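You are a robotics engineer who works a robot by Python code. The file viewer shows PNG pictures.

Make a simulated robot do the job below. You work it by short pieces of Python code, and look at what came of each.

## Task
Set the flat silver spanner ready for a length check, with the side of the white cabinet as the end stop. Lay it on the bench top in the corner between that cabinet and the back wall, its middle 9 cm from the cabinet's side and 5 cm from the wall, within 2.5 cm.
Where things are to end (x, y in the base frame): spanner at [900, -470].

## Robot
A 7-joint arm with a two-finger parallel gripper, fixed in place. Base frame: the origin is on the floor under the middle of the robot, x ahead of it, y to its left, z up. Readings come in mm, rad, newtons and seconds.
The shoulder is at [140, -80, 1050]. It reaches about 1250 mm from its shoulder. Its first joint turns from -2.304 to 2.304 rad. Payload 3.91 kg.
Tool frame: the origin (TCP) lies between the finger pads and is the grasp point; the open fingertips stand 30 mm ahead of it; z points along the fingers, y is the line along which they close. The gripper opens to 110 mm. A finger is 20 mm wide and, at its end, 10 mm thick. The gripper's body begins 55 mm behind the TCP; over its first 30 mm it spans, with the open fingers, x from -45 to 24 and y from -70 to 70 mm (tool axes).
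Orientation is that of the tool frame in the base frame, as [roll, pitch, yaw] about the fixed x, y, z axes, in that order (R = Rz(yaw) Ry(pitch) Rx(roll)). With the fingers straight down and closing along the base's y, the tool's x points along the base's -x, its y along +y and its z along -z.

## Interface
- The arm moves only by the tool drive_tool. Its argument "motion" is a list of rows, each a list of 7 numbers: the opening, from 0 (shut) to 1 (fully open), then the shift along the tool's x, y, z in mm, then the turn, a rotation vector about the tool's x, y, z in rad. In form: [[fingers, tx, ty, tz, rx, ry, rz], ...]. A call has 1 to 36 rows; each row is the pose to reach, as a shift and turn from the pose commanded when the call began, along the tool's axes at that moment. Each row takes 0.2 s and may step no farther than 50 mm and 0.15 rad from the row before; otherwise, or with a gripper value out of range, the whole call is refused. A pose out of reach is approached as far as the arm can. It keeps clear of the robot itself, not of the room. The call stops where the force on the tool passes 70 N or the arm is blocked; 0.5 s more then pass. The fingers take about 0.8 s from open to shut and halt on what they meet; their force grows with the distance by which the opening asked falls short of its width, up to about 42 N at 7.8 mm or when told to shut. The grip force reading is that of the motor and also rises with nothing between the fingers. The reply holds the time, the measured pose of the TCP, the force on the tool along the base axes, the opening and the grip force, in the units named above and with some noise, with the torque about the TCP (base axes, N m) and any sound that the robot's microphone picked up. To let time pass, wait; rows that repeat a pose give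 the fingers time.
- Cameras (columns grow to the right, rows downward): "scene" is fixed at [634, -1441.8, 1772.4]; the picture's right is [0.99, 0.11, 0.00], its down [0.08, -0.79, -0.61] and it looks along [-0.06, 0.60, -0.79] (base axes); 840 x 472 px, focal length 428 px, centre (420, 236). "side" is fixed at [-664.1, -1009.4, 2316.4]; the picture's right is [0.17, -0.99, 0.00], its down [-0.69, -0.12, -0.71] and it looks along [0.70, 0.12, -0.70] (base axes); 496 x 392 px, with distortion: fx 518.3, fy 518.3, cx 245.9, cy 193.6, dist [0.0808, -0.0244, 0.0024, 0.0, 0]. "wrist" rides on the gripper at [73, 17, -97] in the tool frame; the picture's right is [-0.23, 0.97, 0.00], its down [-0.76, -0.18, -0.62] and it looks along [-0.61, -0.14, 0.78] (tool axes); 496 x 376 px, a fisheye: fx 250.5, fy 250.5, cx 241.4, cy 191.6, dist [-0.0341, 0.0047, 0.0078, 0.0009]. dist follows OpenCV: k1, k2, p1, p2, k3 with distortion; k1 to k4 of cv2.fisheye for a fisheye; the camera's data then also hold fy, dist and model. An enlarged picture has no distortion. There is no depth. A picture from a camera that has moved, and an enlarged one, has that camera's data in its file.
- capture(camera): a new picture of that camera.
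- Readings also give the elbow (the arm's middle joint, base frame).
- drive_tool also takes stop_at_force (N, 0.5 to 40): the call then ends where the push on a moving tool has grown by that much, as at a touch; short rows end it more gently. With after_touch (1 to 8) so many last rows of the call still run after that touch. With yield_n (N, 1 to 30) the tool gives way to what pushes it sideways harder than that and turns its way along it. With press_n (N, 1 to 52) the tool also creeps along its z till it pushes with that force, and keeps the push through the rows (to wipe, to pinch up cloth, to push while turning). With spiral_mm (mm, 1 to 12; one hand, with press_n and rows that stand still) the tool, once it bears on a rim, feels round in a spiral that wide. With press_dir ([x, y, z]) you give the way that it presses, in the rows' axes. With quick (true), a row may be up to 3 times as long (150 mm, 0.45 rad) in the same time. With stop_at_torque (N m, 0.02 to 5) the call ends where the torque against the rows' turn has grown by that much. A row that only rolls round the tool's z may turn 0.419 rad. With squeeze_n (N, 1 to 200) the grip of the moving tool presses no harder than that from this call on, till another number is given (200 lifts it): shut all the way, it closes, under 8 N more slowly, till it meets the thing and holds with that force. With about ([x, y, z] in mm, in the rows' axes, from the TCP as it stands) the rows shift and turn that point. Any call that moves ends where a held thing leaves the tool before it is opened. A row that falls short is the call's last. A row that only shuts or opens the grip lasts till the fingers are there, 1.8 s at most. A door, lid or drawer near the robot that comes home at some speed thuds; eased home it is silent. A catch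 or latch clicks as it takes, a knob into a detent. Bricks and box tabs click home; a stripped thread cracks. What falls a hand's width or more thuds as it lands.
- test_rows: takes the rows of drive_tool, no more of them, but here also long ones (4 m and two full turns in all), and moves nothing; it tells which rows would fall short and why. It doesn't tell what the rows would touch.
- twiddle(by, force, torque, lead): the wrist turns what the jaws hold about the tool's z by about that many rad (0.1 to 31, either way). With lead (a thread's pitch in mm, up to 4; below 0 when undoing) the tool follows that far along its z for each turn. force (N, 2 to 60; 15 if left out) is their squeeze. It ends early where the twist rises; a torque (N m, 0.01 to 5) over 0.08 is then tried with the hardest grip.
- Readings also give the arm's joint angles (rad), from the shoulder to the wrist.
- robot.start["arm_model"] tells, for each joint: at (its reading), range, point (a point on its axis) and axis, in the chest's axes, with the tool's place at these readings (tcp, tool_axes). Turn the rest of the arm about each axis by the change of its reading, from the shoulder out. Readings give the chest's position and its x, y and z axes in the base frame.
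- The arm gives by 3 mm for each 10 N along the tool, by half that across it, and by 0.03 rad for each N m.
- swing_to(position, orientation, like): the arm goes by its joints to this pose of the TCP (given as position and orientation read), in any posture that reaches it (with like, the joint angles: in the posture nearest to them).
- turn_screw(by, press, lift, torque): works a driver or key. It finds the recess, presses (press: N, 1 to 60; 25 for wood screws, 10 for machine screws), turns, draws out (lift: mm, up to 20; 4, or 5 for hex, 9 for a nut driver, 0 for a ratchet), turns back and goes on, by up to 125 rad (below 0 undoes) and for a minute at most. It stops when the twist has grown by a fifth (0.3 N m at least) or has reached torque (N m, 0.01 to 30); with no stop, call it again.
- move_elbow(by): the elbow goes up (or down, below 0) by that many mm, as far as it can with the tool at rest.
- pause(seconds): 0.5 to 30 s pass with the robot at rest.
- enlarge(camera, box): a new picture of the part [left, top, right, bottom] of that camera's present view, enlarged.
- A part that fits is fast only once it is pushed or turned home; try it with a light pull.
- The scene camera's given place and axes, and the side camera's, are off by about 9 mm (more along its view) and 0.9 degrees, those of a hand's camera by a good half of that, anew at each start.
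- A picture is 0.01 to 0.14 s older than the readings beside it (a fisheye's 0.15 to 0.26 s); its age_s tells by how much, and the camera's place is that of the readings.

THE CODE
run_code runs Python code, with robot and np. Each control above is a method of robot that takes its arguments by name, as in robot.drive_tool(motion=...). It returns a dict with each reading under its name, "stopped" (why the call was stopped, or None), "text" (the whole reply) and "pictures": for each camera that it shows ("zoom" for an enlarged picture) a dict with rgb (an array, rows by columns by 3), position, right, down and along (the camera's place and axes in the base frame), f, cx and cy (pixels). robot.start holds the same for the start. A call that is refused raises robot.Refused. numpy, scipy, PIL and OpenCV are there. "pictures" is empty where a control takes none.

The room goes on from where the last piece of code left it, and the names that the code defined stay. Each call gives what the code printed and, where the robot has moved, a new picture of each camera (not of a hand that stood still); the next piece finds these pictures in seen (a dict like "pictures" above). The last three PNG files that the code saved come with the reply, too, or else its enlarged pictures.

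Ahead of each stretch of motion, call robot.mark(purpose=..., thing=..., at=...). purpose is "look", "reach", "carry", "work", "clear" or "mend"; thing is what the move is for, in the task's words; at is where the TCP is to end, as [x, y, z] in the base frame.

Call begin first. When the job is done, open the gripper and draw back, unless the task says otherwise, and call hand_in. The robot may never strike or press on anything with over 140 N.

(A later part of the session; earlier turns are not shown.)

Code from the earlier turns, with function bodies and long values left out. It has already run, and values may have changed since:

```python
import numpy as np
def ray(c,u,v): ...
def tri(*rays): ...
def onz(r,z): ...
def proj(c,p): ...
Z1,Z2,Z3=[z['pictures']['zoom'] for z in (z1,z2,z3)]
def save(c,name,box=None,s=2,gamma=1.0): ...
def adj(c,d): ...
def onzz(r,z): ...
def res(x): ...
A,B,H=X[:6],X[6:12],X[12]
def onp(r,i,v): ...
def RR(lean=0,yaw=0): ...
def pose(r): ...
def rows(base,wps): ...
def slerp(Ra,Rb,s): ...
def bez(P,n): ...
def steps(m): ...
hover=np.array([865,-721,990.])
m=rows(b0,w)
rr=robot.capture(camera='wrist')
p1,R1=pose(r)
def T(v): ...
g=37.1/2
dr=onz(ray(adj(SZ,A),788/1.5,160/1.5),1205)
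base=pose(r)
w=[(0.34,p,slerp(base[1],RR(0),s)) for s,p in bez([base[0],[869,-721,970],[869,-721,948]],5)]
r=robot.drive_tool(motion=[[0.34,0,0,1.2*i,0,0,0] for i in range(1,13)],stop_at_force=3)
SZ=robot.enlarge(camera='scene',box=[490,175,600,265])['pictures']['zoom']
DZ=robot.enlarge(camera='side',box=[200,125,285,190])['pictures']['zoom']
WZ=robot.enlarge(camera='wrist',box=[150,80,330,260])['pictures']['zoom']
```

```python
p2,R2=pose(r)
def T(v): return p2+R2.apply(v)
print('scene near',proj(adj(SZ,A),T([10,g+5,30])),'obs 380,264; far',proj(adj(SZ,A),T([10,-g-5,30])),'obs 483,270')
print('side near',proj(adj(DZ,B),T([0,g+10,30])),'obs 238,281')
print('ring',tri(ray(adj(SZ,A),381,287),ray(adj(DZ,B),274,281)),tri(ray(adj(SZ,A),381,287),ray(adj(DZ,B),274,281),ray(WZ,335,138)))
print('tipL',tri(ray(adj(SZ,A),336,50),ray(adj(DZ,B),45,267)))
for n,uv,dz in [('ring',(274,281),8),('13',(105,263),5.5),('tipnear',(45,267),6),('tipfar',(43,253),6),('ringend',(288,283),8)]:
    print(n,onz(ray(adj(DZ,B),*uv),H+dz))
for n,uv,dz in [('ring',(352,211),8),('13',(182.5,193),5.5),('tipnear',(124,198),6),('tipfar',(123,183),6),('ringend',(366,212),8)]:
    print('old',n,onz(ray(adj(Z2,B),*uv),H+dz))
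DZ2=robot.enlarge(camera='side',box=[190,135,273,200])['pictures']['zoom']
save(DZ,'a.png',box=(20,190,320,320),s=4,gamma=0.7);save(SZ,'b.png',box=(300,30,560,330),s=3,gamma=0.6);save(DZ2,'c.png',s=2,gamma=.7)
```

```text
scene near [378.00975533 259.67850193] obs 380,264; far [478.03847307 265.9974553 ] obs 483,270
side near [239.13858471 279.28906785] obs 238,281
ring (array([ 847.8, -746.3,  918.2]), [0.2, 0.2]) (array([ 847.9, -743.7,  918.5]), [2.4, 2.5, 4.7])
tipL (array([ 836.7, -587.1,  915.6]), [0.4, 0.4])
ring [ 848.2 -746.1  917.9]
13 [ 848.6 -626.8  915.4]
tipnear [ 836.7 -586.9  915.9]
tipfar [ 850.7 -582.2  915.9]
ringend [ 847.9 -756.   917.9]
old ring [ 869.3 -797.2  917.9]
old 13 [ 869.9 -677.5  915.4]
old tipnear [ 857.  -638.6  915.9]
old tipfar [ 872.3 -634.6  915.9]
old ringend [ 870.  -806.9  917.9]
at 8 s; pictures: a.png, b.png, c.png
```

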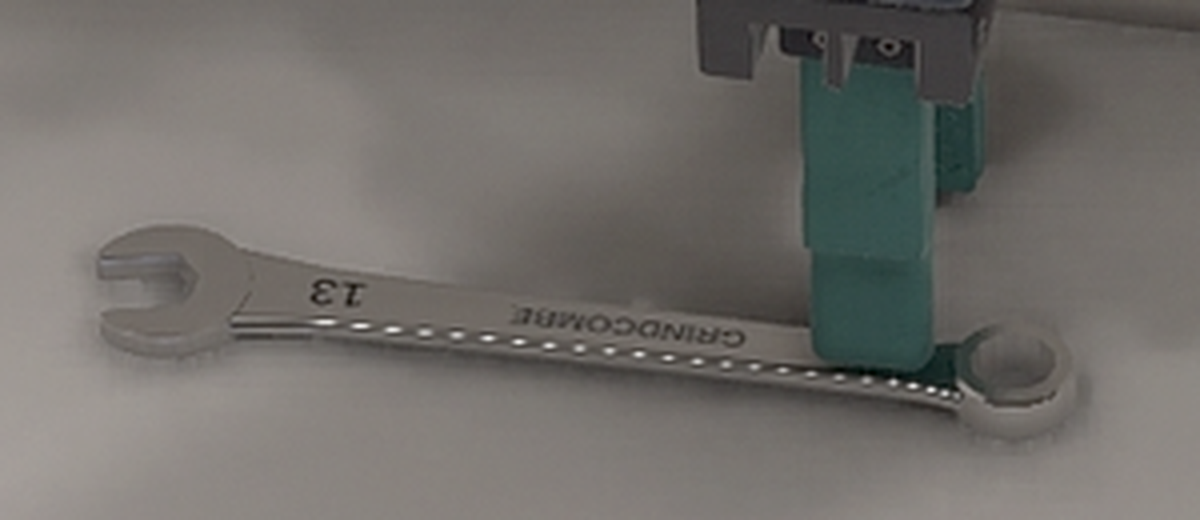

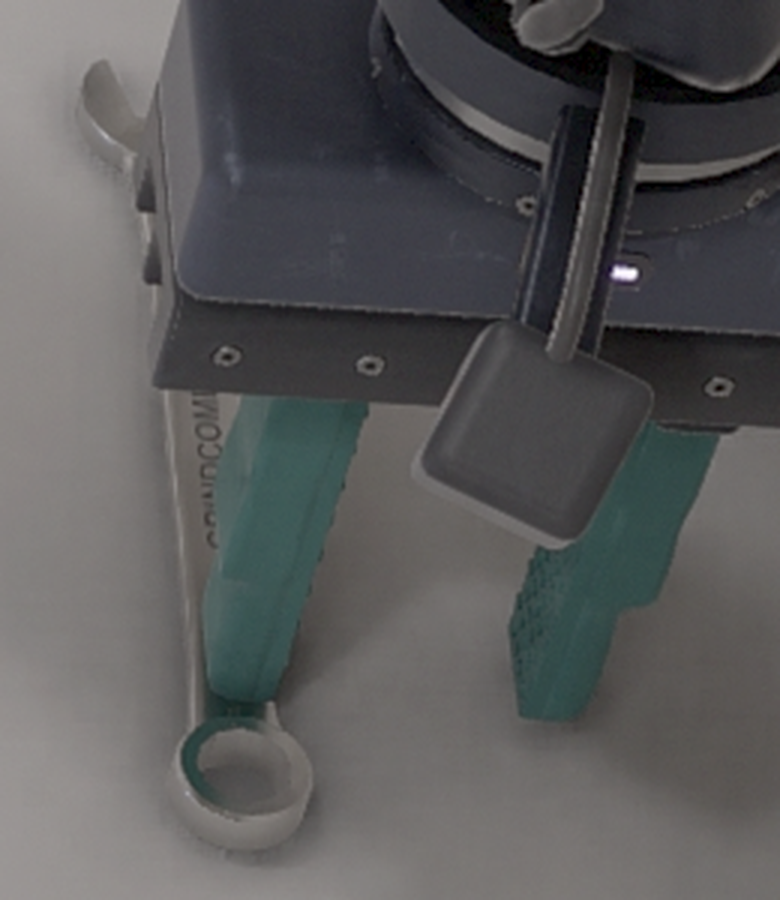

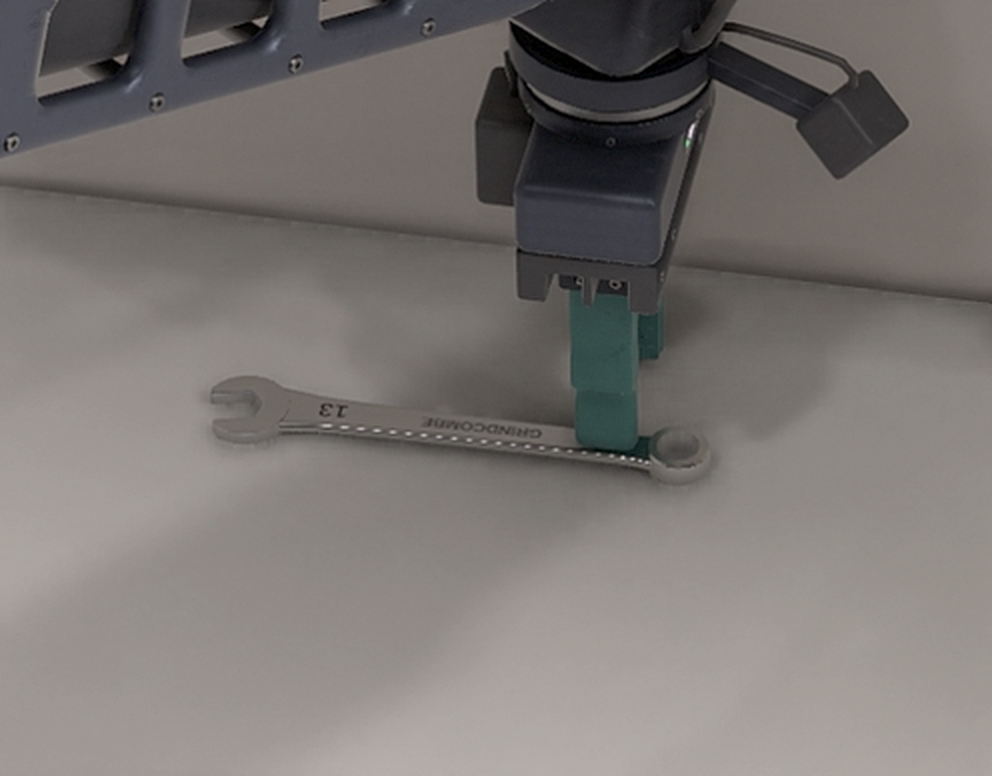

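```python
robot.mark(purpose='mend',thing='flat silver spanner',at=[847.5,-669,953])
base=pose(r)
w=[(0.34,p,slerp(base[1],RR(0),s)) for s,p in bez([base[0],base[0]+[0,0,24],[847.5,-669,977],[847.5,-669,953]],8)]
r=robot.drive_tool(motion=rows(base,w));print(r['text'])
SZ=robot.enlarge(camera='scene',box=[485,160,595,250])['pictures']['zoom']
DZ=robot.enlarge(camera='side',box=[190,135,273,200])['pictures']['zoom']
WZ=robot.enlarge(camera='wrist',box=[120,20,360,260])['pictures']['zoom']
```

```text
t: 10.2
position: [849.6, -666.4, 953.5]
orientation: [-3.134, 0.003, -1.567]
ft_force: [-0.3, -1.0, 0.1]
ft_torque: [0.0, 0.0, -0.02]
opening: 37.1
finger_force: 0.1
joint angles: [0.894, 0.948, 0.398, 1.126, -0.346, 1.129, -2.077]
elbow: [443.8, -431.4, 1330.8]
joints allow a turn about the tool's z of: [5.76, -1.047]
chest position: [139.7, -0.6, 1050.4]
chest axes: [[1.0, -0.0001, -0.0001], [0.0001, 1.0, 0.0001], [0.0001, -0.0001, 1.0]]
at 10 s; pictures: scene, wrist, side, 028_zoom.png, 029_zoom.png, 030_zoom.png
```

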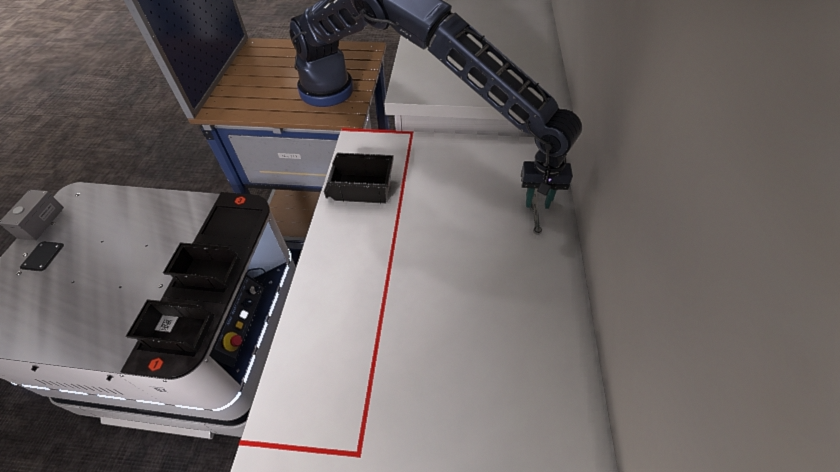

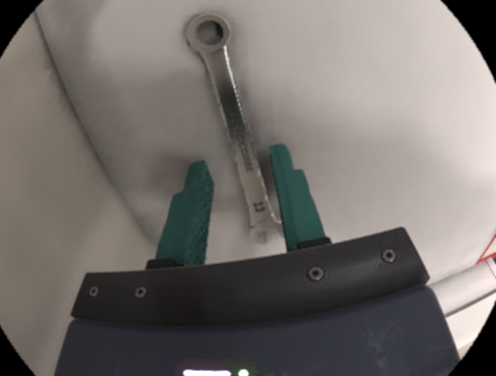

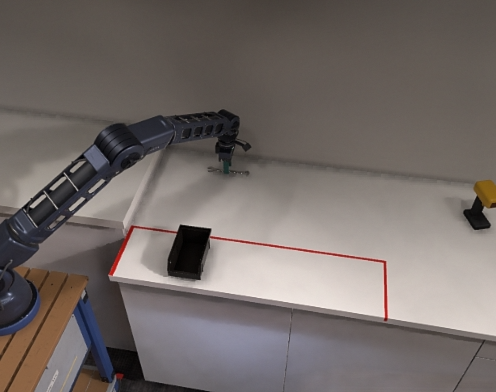

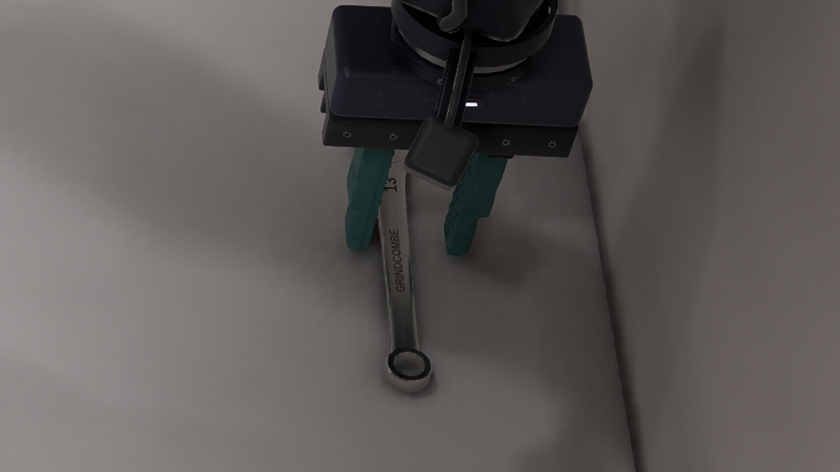

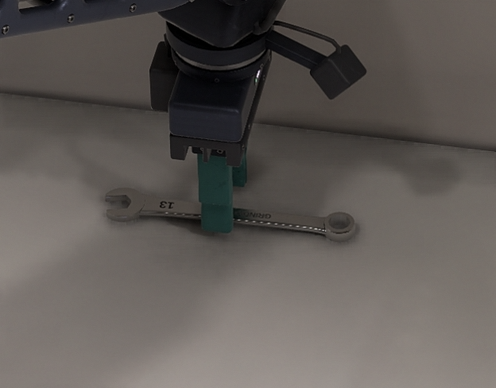

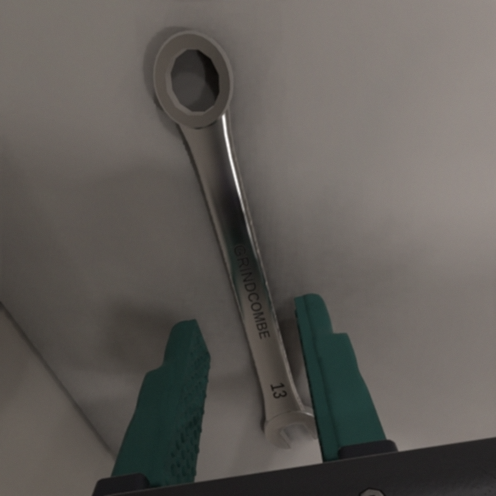

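```python
robot.mark(purpose='reach',thing='flat silver spanner',at=[847.5,-667,946])
r=robot.drive_tool(motion=[[0.34,0,min(2.4,0.6*i),1.0*i,0,0,0] for i in range(1,15)],stop_at_force=2.5);print(r['position'],r['ft_force'],r['ft_torque'],r['stopped'])
touch=r['position'][2]
assert r['stopped'] and touch<949.5
r=robot.drive_tool(motion=[[0.34,0,0,-0.8,0,0,0],[0,0,0,-0.8,0,0,0]],squeeze_n=25);print(r['text'])
SZ=robot.enlarge(camera='scene',box=[485,160,595,250])['pictures']['zoom']
DZ=robot.enlarge(camera='side',box=[190,135,273,200])['pictures']['zoom']
WZ=robot.enlarge(camera='wrist',box=[120,20,360,260])['pictures']['zoom']
```

```text
[848.2, -667.5, 944.5] [-0.4, -0.4, 0.7] [0.01, 0.02, -0.01] stopped in row 11: the force on the tool changed by as much as was asked; the commanded pose now lies on the row's line, as far along as the tool got
t: 14.5
position: [846.6, -667.7, 946.2]
orientation: [-3.137, 0.006, -1.567]
ft_force: [-0.7, 0.4, 0.9]
ft_torque: [0.0, 0.01, 0.0]
opening: 13.0
finger_force: 24.3
joint angles: [0.897, 0.949, 0.394, 1.136, -0.347, 1.119, -2.079]
elbow: [443.3, -432.0, 1331.2]
joints allow a turn about the tool's z of: [5.76, -1.047]
chest position: [139.7, -0.6, 1050.4]
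chest axes: [[1.0, -0.0001, -0.0001], [0.0001, 1.0, 0.0001], [0.0001, -0.0001, 1.0]]
at 15 s; pictures: scene, wrist, side, 034_zoom.png, 035_zoom.png, 036_zoom.png
```

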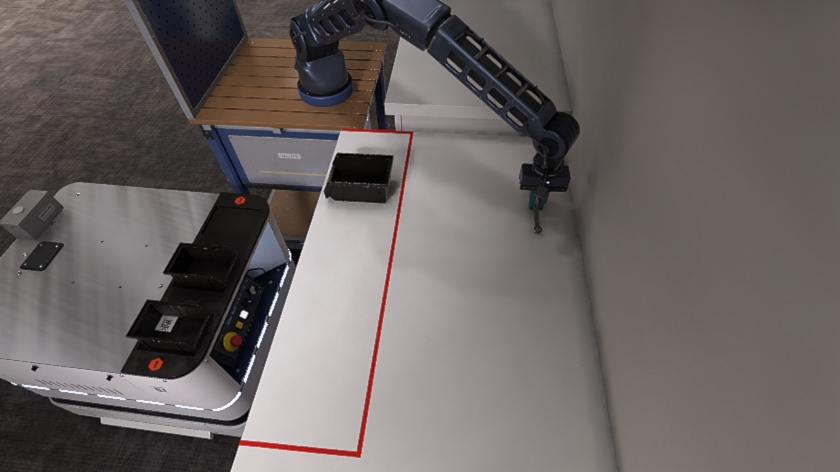

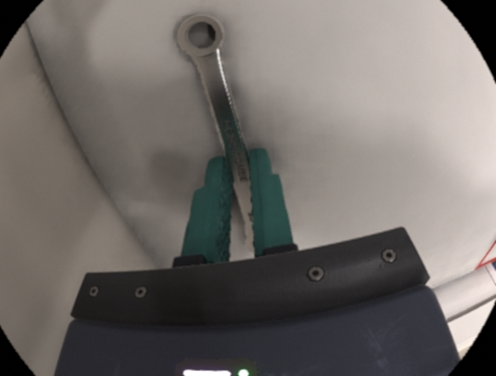

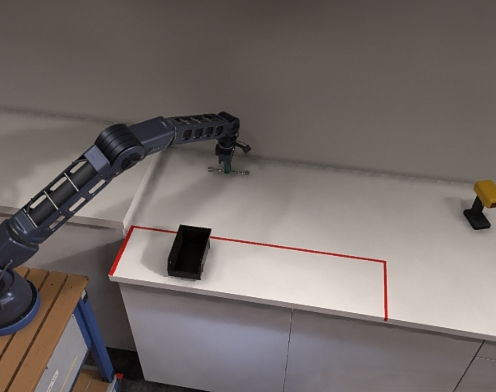

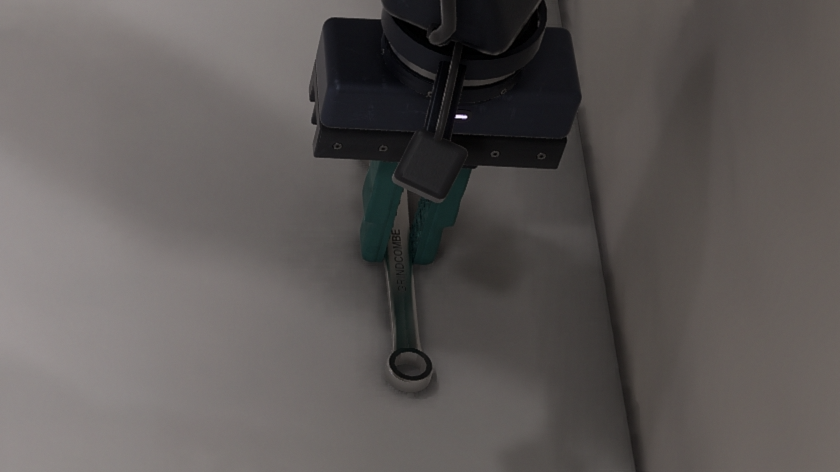

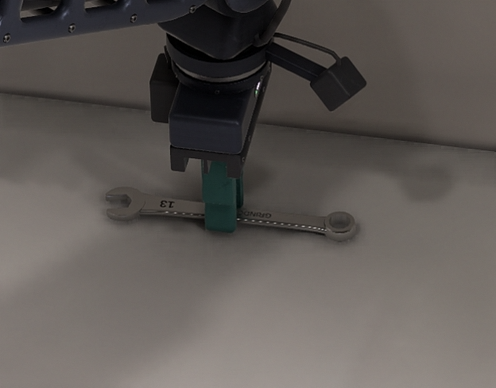

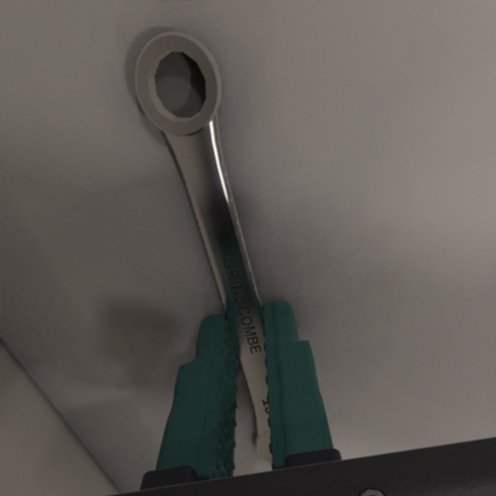

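```python
base=pose(r); grasp=base
LEAN=13
Rg=RR(LEAN)
goal=np.array([900,-469,915+7.])-Rg.apply([0,0,26.5]);print(goal)
pre=goal+[-2,-10,10]
w=[(0,p,slerp(base[1],Rg,float(np.clip((s-0.05)/0.65,0,1)))) for s,p in bez([base[0],base[0]+[0,0,55],pre+[-12,-70,40],pre],16)]
print('body to wall',min(950-(p+R.apply([0,-57,55]))[0] for _,p,R in w))
m=rows(base,w);print(steps(m))
robot.mark(purpose='carry',thing='flat silver spanner',at=[float(v) for v in goal.round(1)])
r=robot.drive_tool(motion=m);print(r['text'])
SZ=robot.enlarge(camera='scene',box=[485,95,595,185])['pictures']['zoom']
DZ=robot.enlarge(camera='side',box=[140,120,223,185])['pictures']['zoom']
WZ=robot.enlarge(camera='wrist',box=[120,20,360,260])['pictures']['zoom']
```

```text
[ 894.03879706 -469.          947.82080672]
body to wall -9.950198741558552
(np.float64(20.43181409210167), np.float64(0.0319133600347141))
t: 18.1
position: [892.9, -479.9, 957.3]
orientation: [-2.915, 0.001, -1.568]
ft_force: [0.1, -0.3, -0.8]
ft_torque: [-0.01, -0.01, 0.05]
opening: 13.0
finger_force: 24.6
joint angles: [0.81, 0.764, 0.452, 1.51, -0.293, 0.738, -1.876]
elbow: [432.3, -358.5, 1414.0]
joints allow a turn about the tool's z of: [5.76, -1.571]
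chest position: [139.7, -0.6, 1050.4]
chest axes: [[1.0, -0.0001, -0.0001], [0.0001, 1.0, 0.0001], [0.0001, -0.0001, 1.0]]
at 18 s; pictures: scene, wrist, side, 039_zoom.png, 040_zoom.png, 041_zoom.png
```

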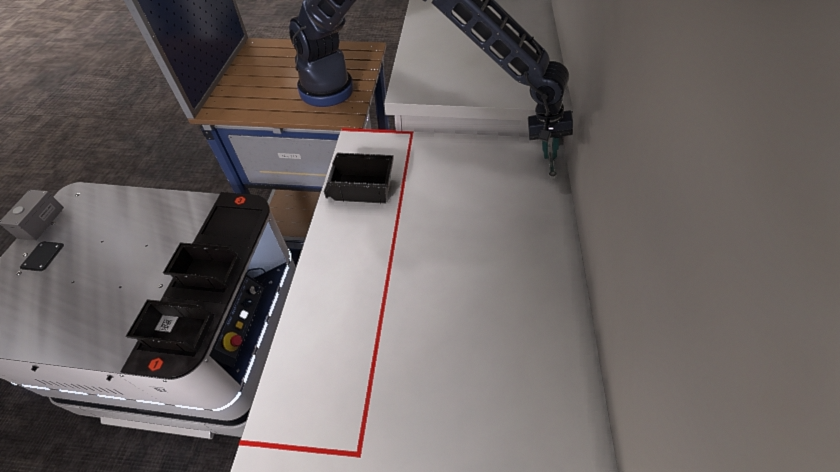

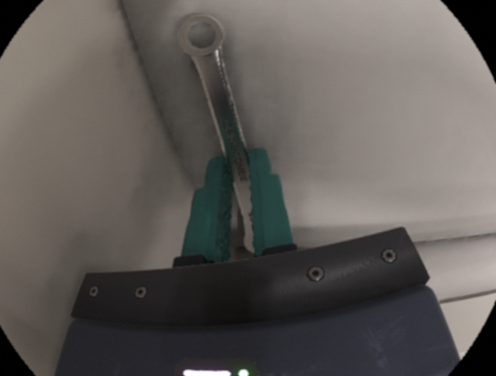

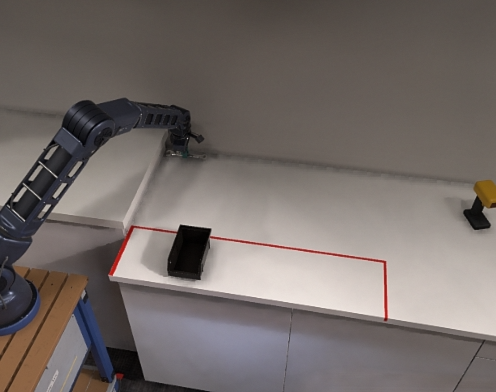

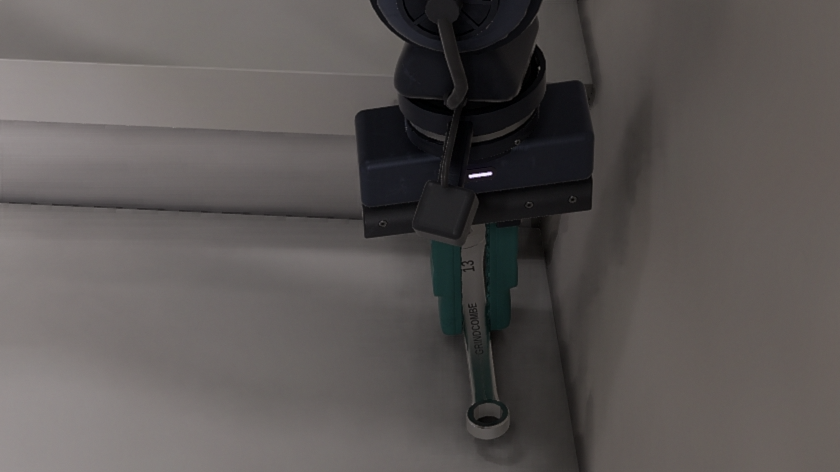

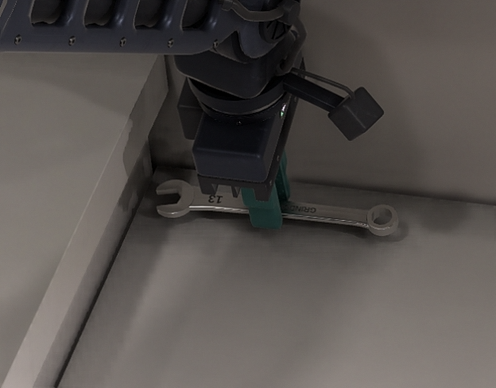

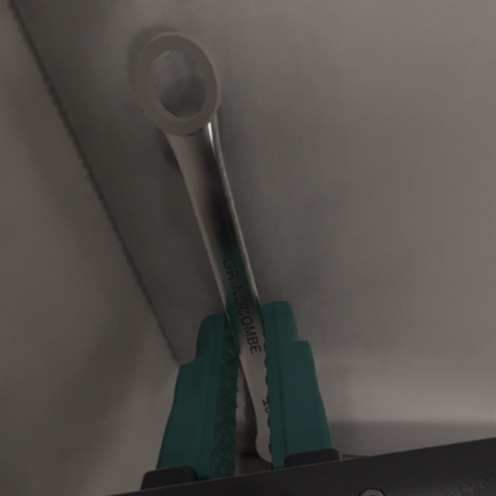

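```python
p3,R3=pose(r)
print('body to wall',950-(p3+R3.apply([0,-57,-55]))[0])
c=adj(DZ,B);cs=adj(SZ,A)
ring=tri(ray(cs,487,412),ray(c,383,216));print('ring',ring)
zt=ring[0][2]-2
print('tip far',onz(ray(c,157,188),zt+1),'tip near',onz(ray(c,157,206),zt-2.5))
print('cab side',[onz(ray(c,*u),H) for u in [(153,168),(57,386)]],[onz(ray(cs,*u),H) for u in [(0,203),(360,220)]])
print('wall',[onz(ray(c,*u),H) for u in [(300,183),(495,206)]],[onz(ray(cs,*u),H) for u in [(546,262),(580,470)]])
```

```text
body to wall 13.913265738285872
ring (array([ 898.8, -558.9,  933.3]), [0.4, 0.4])
tip far [ 901.  -397.   932.3] tip near [ 886.3 -400.9  928.8]
cab side [array([ 947.3, -378. ,  909.9]), array([ 718.6, -379.4,  909.9])] [array([ 640.7, -379.7,  909.9]), array([ 848.5, -380.2,  909.9])]
wall [array([ 949.5, -485.3,  909.9]), array([ 949.1, -626.6,  909.9])] [array([ 950.9, -409.5,  909.9]), array([ 950.6, -573.7,  909.9])]
at 18 s; pictures: none, as the robot has not moved
```

```python
base=pose(r)
d=[[0.3,3,-0.8],[0.6,7,-2],[0.9,11,-3.5],[1.1,13.3,-5],[1.2,14,-6]]+[[1.2,14,-6-i] for i in range(1,9)]
r=robot.drive_tool(motion=rows(base,[(0,base[0]+v,base[1]) for v in d]),stop_at_force=2.5);print(r['text'])
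SZ=robot.enlarge(camera='scene',box=[485,100,595,190])['pictures']['zoom']
DZ=robot.enlarge(camera='side',box=[140,120,223,185])['pictures']['zoom']
WZ=robot.enlarge(camera='wrist',box=[120,20,360,260])['pictures']['zoom']
```

```text
t: 20.9
position: [892.9, -466.4, 947.7]
orientation: [-2.915, 0.003, -1.568]
ft_force: [0.5, -0.8, 0.5]
ft_torque: [0.02, 0.03, -0.02]
opening: 13.0
finger_force: 24.4
joint angles: [0.796, 0.764, 0.447, 1.531, -0.297, 0.716, -1.857]
elbow: [435.7, -355.4, 1412.3]
joints allow a turn about the tool's z of: [5.76, -1.571]
chest position: [139.7, -0.6, 1050.4]
chest axes: [[1.0, -0.0001, -0.0001], [0.0001, 1.0, 0.0001], [0.0001, -0.0001, 1.0]]
stopped in row 11: the force on the tool changed by as much as was asked; the commanded pose now lies on the row's line, as far along as the tool got
at 21 s; pictures: scene, wrist, side, 044_zoom.png, 045_zoom.png, 046_zoom.png
```

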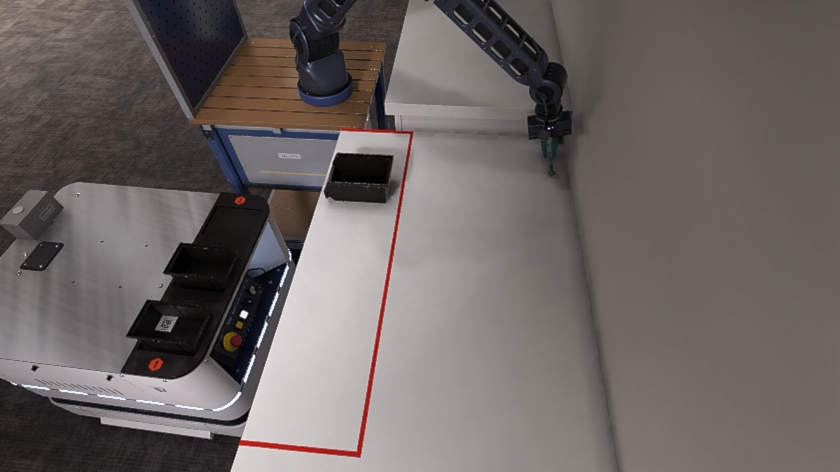

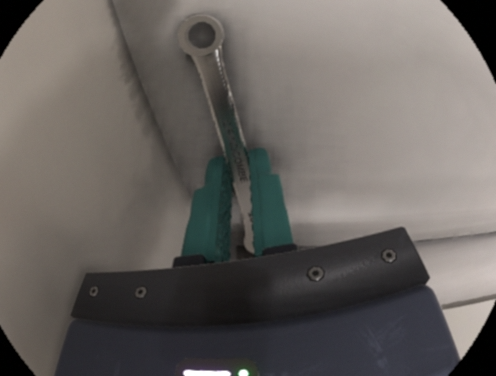

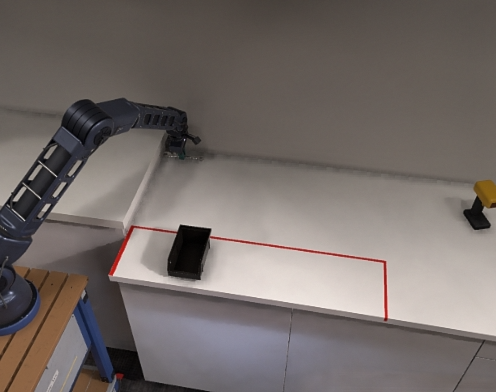

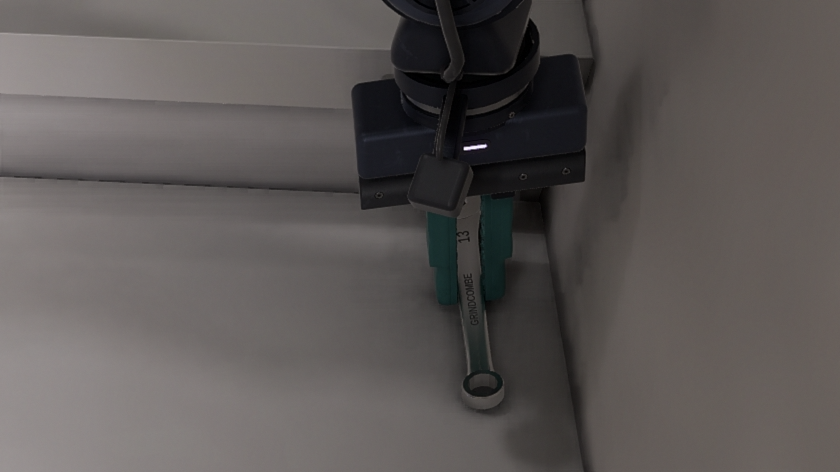

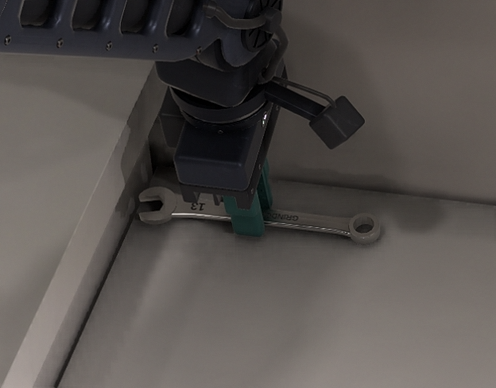

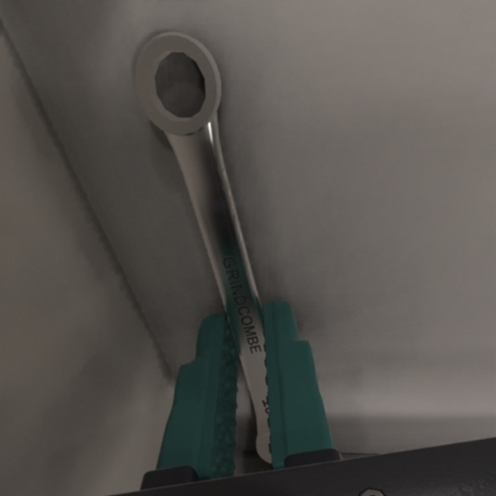

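```python
base=pose(r);p0=base[0]
end=np.array([800,-510,1090.])
robot.mark(purpose='clear',thing='flat silver spanner',at=[float(v) for v in end])
q=p0+[0,0,1.2]
w=[(0.22,p0+[0,0,0.6],base[1]),(0.22,q,base[1]),(0.22,q,base[1])]
for s,p in bez([q,q+[-5,0,50],end+[50,20,-35],end],10):
    w.append((0.22+0.78*float(np.clip((s-0.45)/0.55,0,1)),p,base[1]))
m=rows(base,w)
print(steps(m),min(950-(p+R.apply([0,-max(57,g_*55+16),-55]))[0] for g_,p,R in w))
r=robot.drive_tool(motion=m);print(r['text'])
SZ=robot.enlarge(camera='scene',box=[495,110,595,189])['pictures']['zoom']
DZ=robot.enlarge(camera='side',box=[140,120,223,185])['pictures']['zoom']
WZ=robot.enlarge(camera='wrist',box=[100,60,300,240])['pictures']['zoom']
```

```text
(np.float64(26.598963914418917), np.float64(0.0)) 13.91289438958961
t: 24.2
position: [800.2, -510.1, 1091.9]
orientation: [-2.91, 0.0, -1.569]
ft_force: [0.5, -0.3, -0.5]
ft_torque: [0.03, 0.0, -0.01]
opening: 110.1
finger_force: 0.1
joint angles: [0.991, 0.545, 0.534, 1.609, -0.194, 0.859, -2.009]
elbow: [330.6, -332.5, 1493.8]
joints allow a turn about the tool's z of: [5.76, -1.571]
chest position: [139.7, -0.6, 1050.4]
chest axes: [[1.0, -0.0001, -0.0001], [0.0001, 1.0, 0.0001], [0.0001, -0.0001, 1.0]]
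at 24 s; pictures: scene, wrist, side, 049_zoom.png, 050_zoom.png, 051_zoom.png
```

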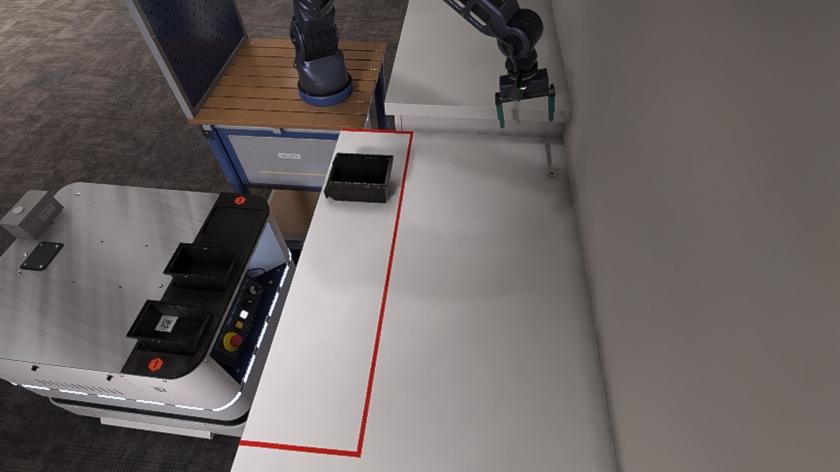

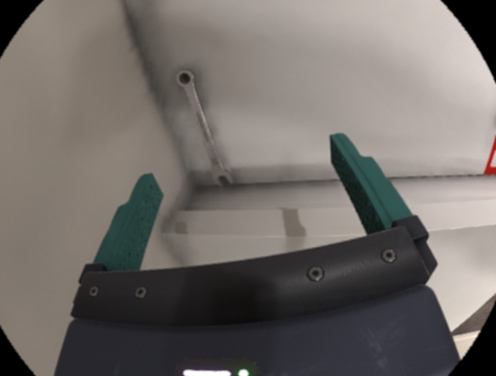

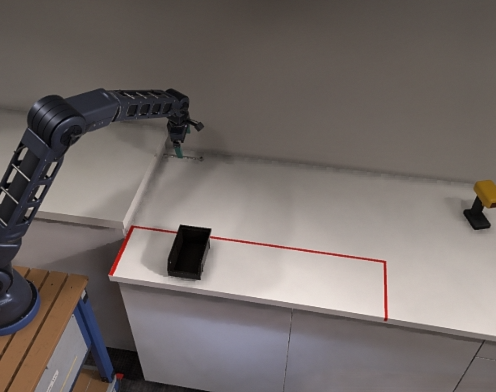

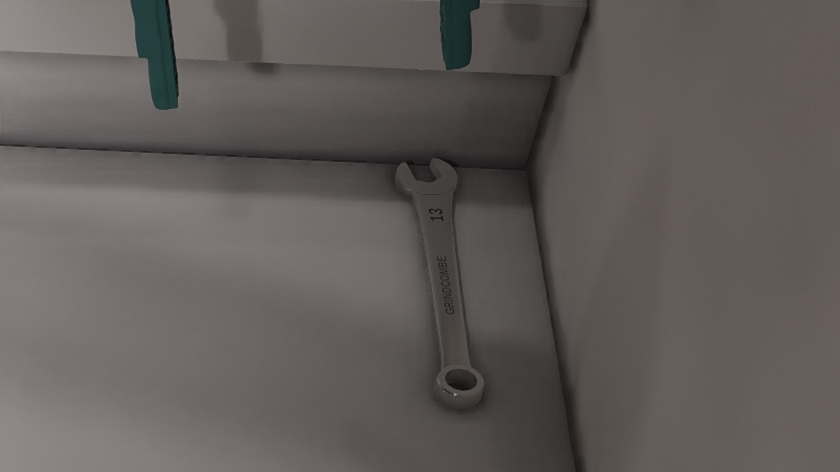

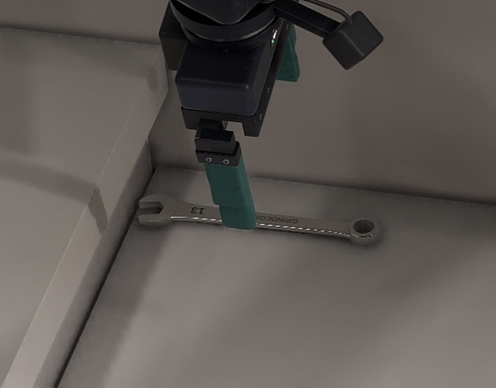

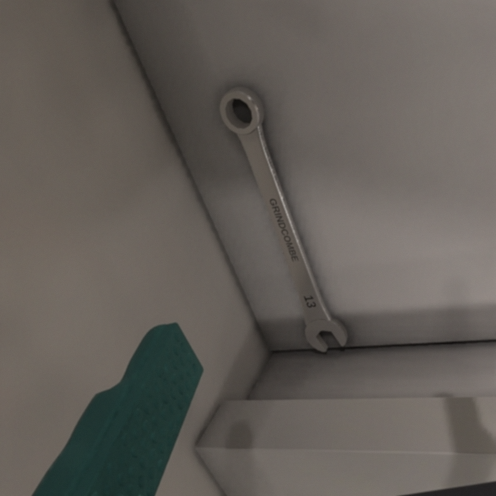

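```python
c=adj(DZ,B);cs=adj(SZ,A)
ring=tri(ray(cs,461,379),ray(c,364,227));tip=tri(ray(cs,435,158),ray(c,139,200));n13=tri(ray(cs,436,215),ray(c,198,211))
print(ring,tip,n13)
print('middle',(ring[0][0]+n13[0][0])/2,(ring[0][1]-10+tip[0][1])/2,'corner',onz(ray(cs,526,170),H))
```

```text
(array([ 900.7, -544.1,  919.5]), [0.4, 0.4]) (array([ 903.8, -381.5,  916.4]), [0.3, 0.3]) (array([ 900.4, -425. ,  916.1]), [0.0, 0.0])
middle 900.55 -467.8 corner [ 950.3 -380.   909.9]
at 24 s; pictures: none, as the robot has not moved
```

Request:
hand_in()

```text
Handed in.
```

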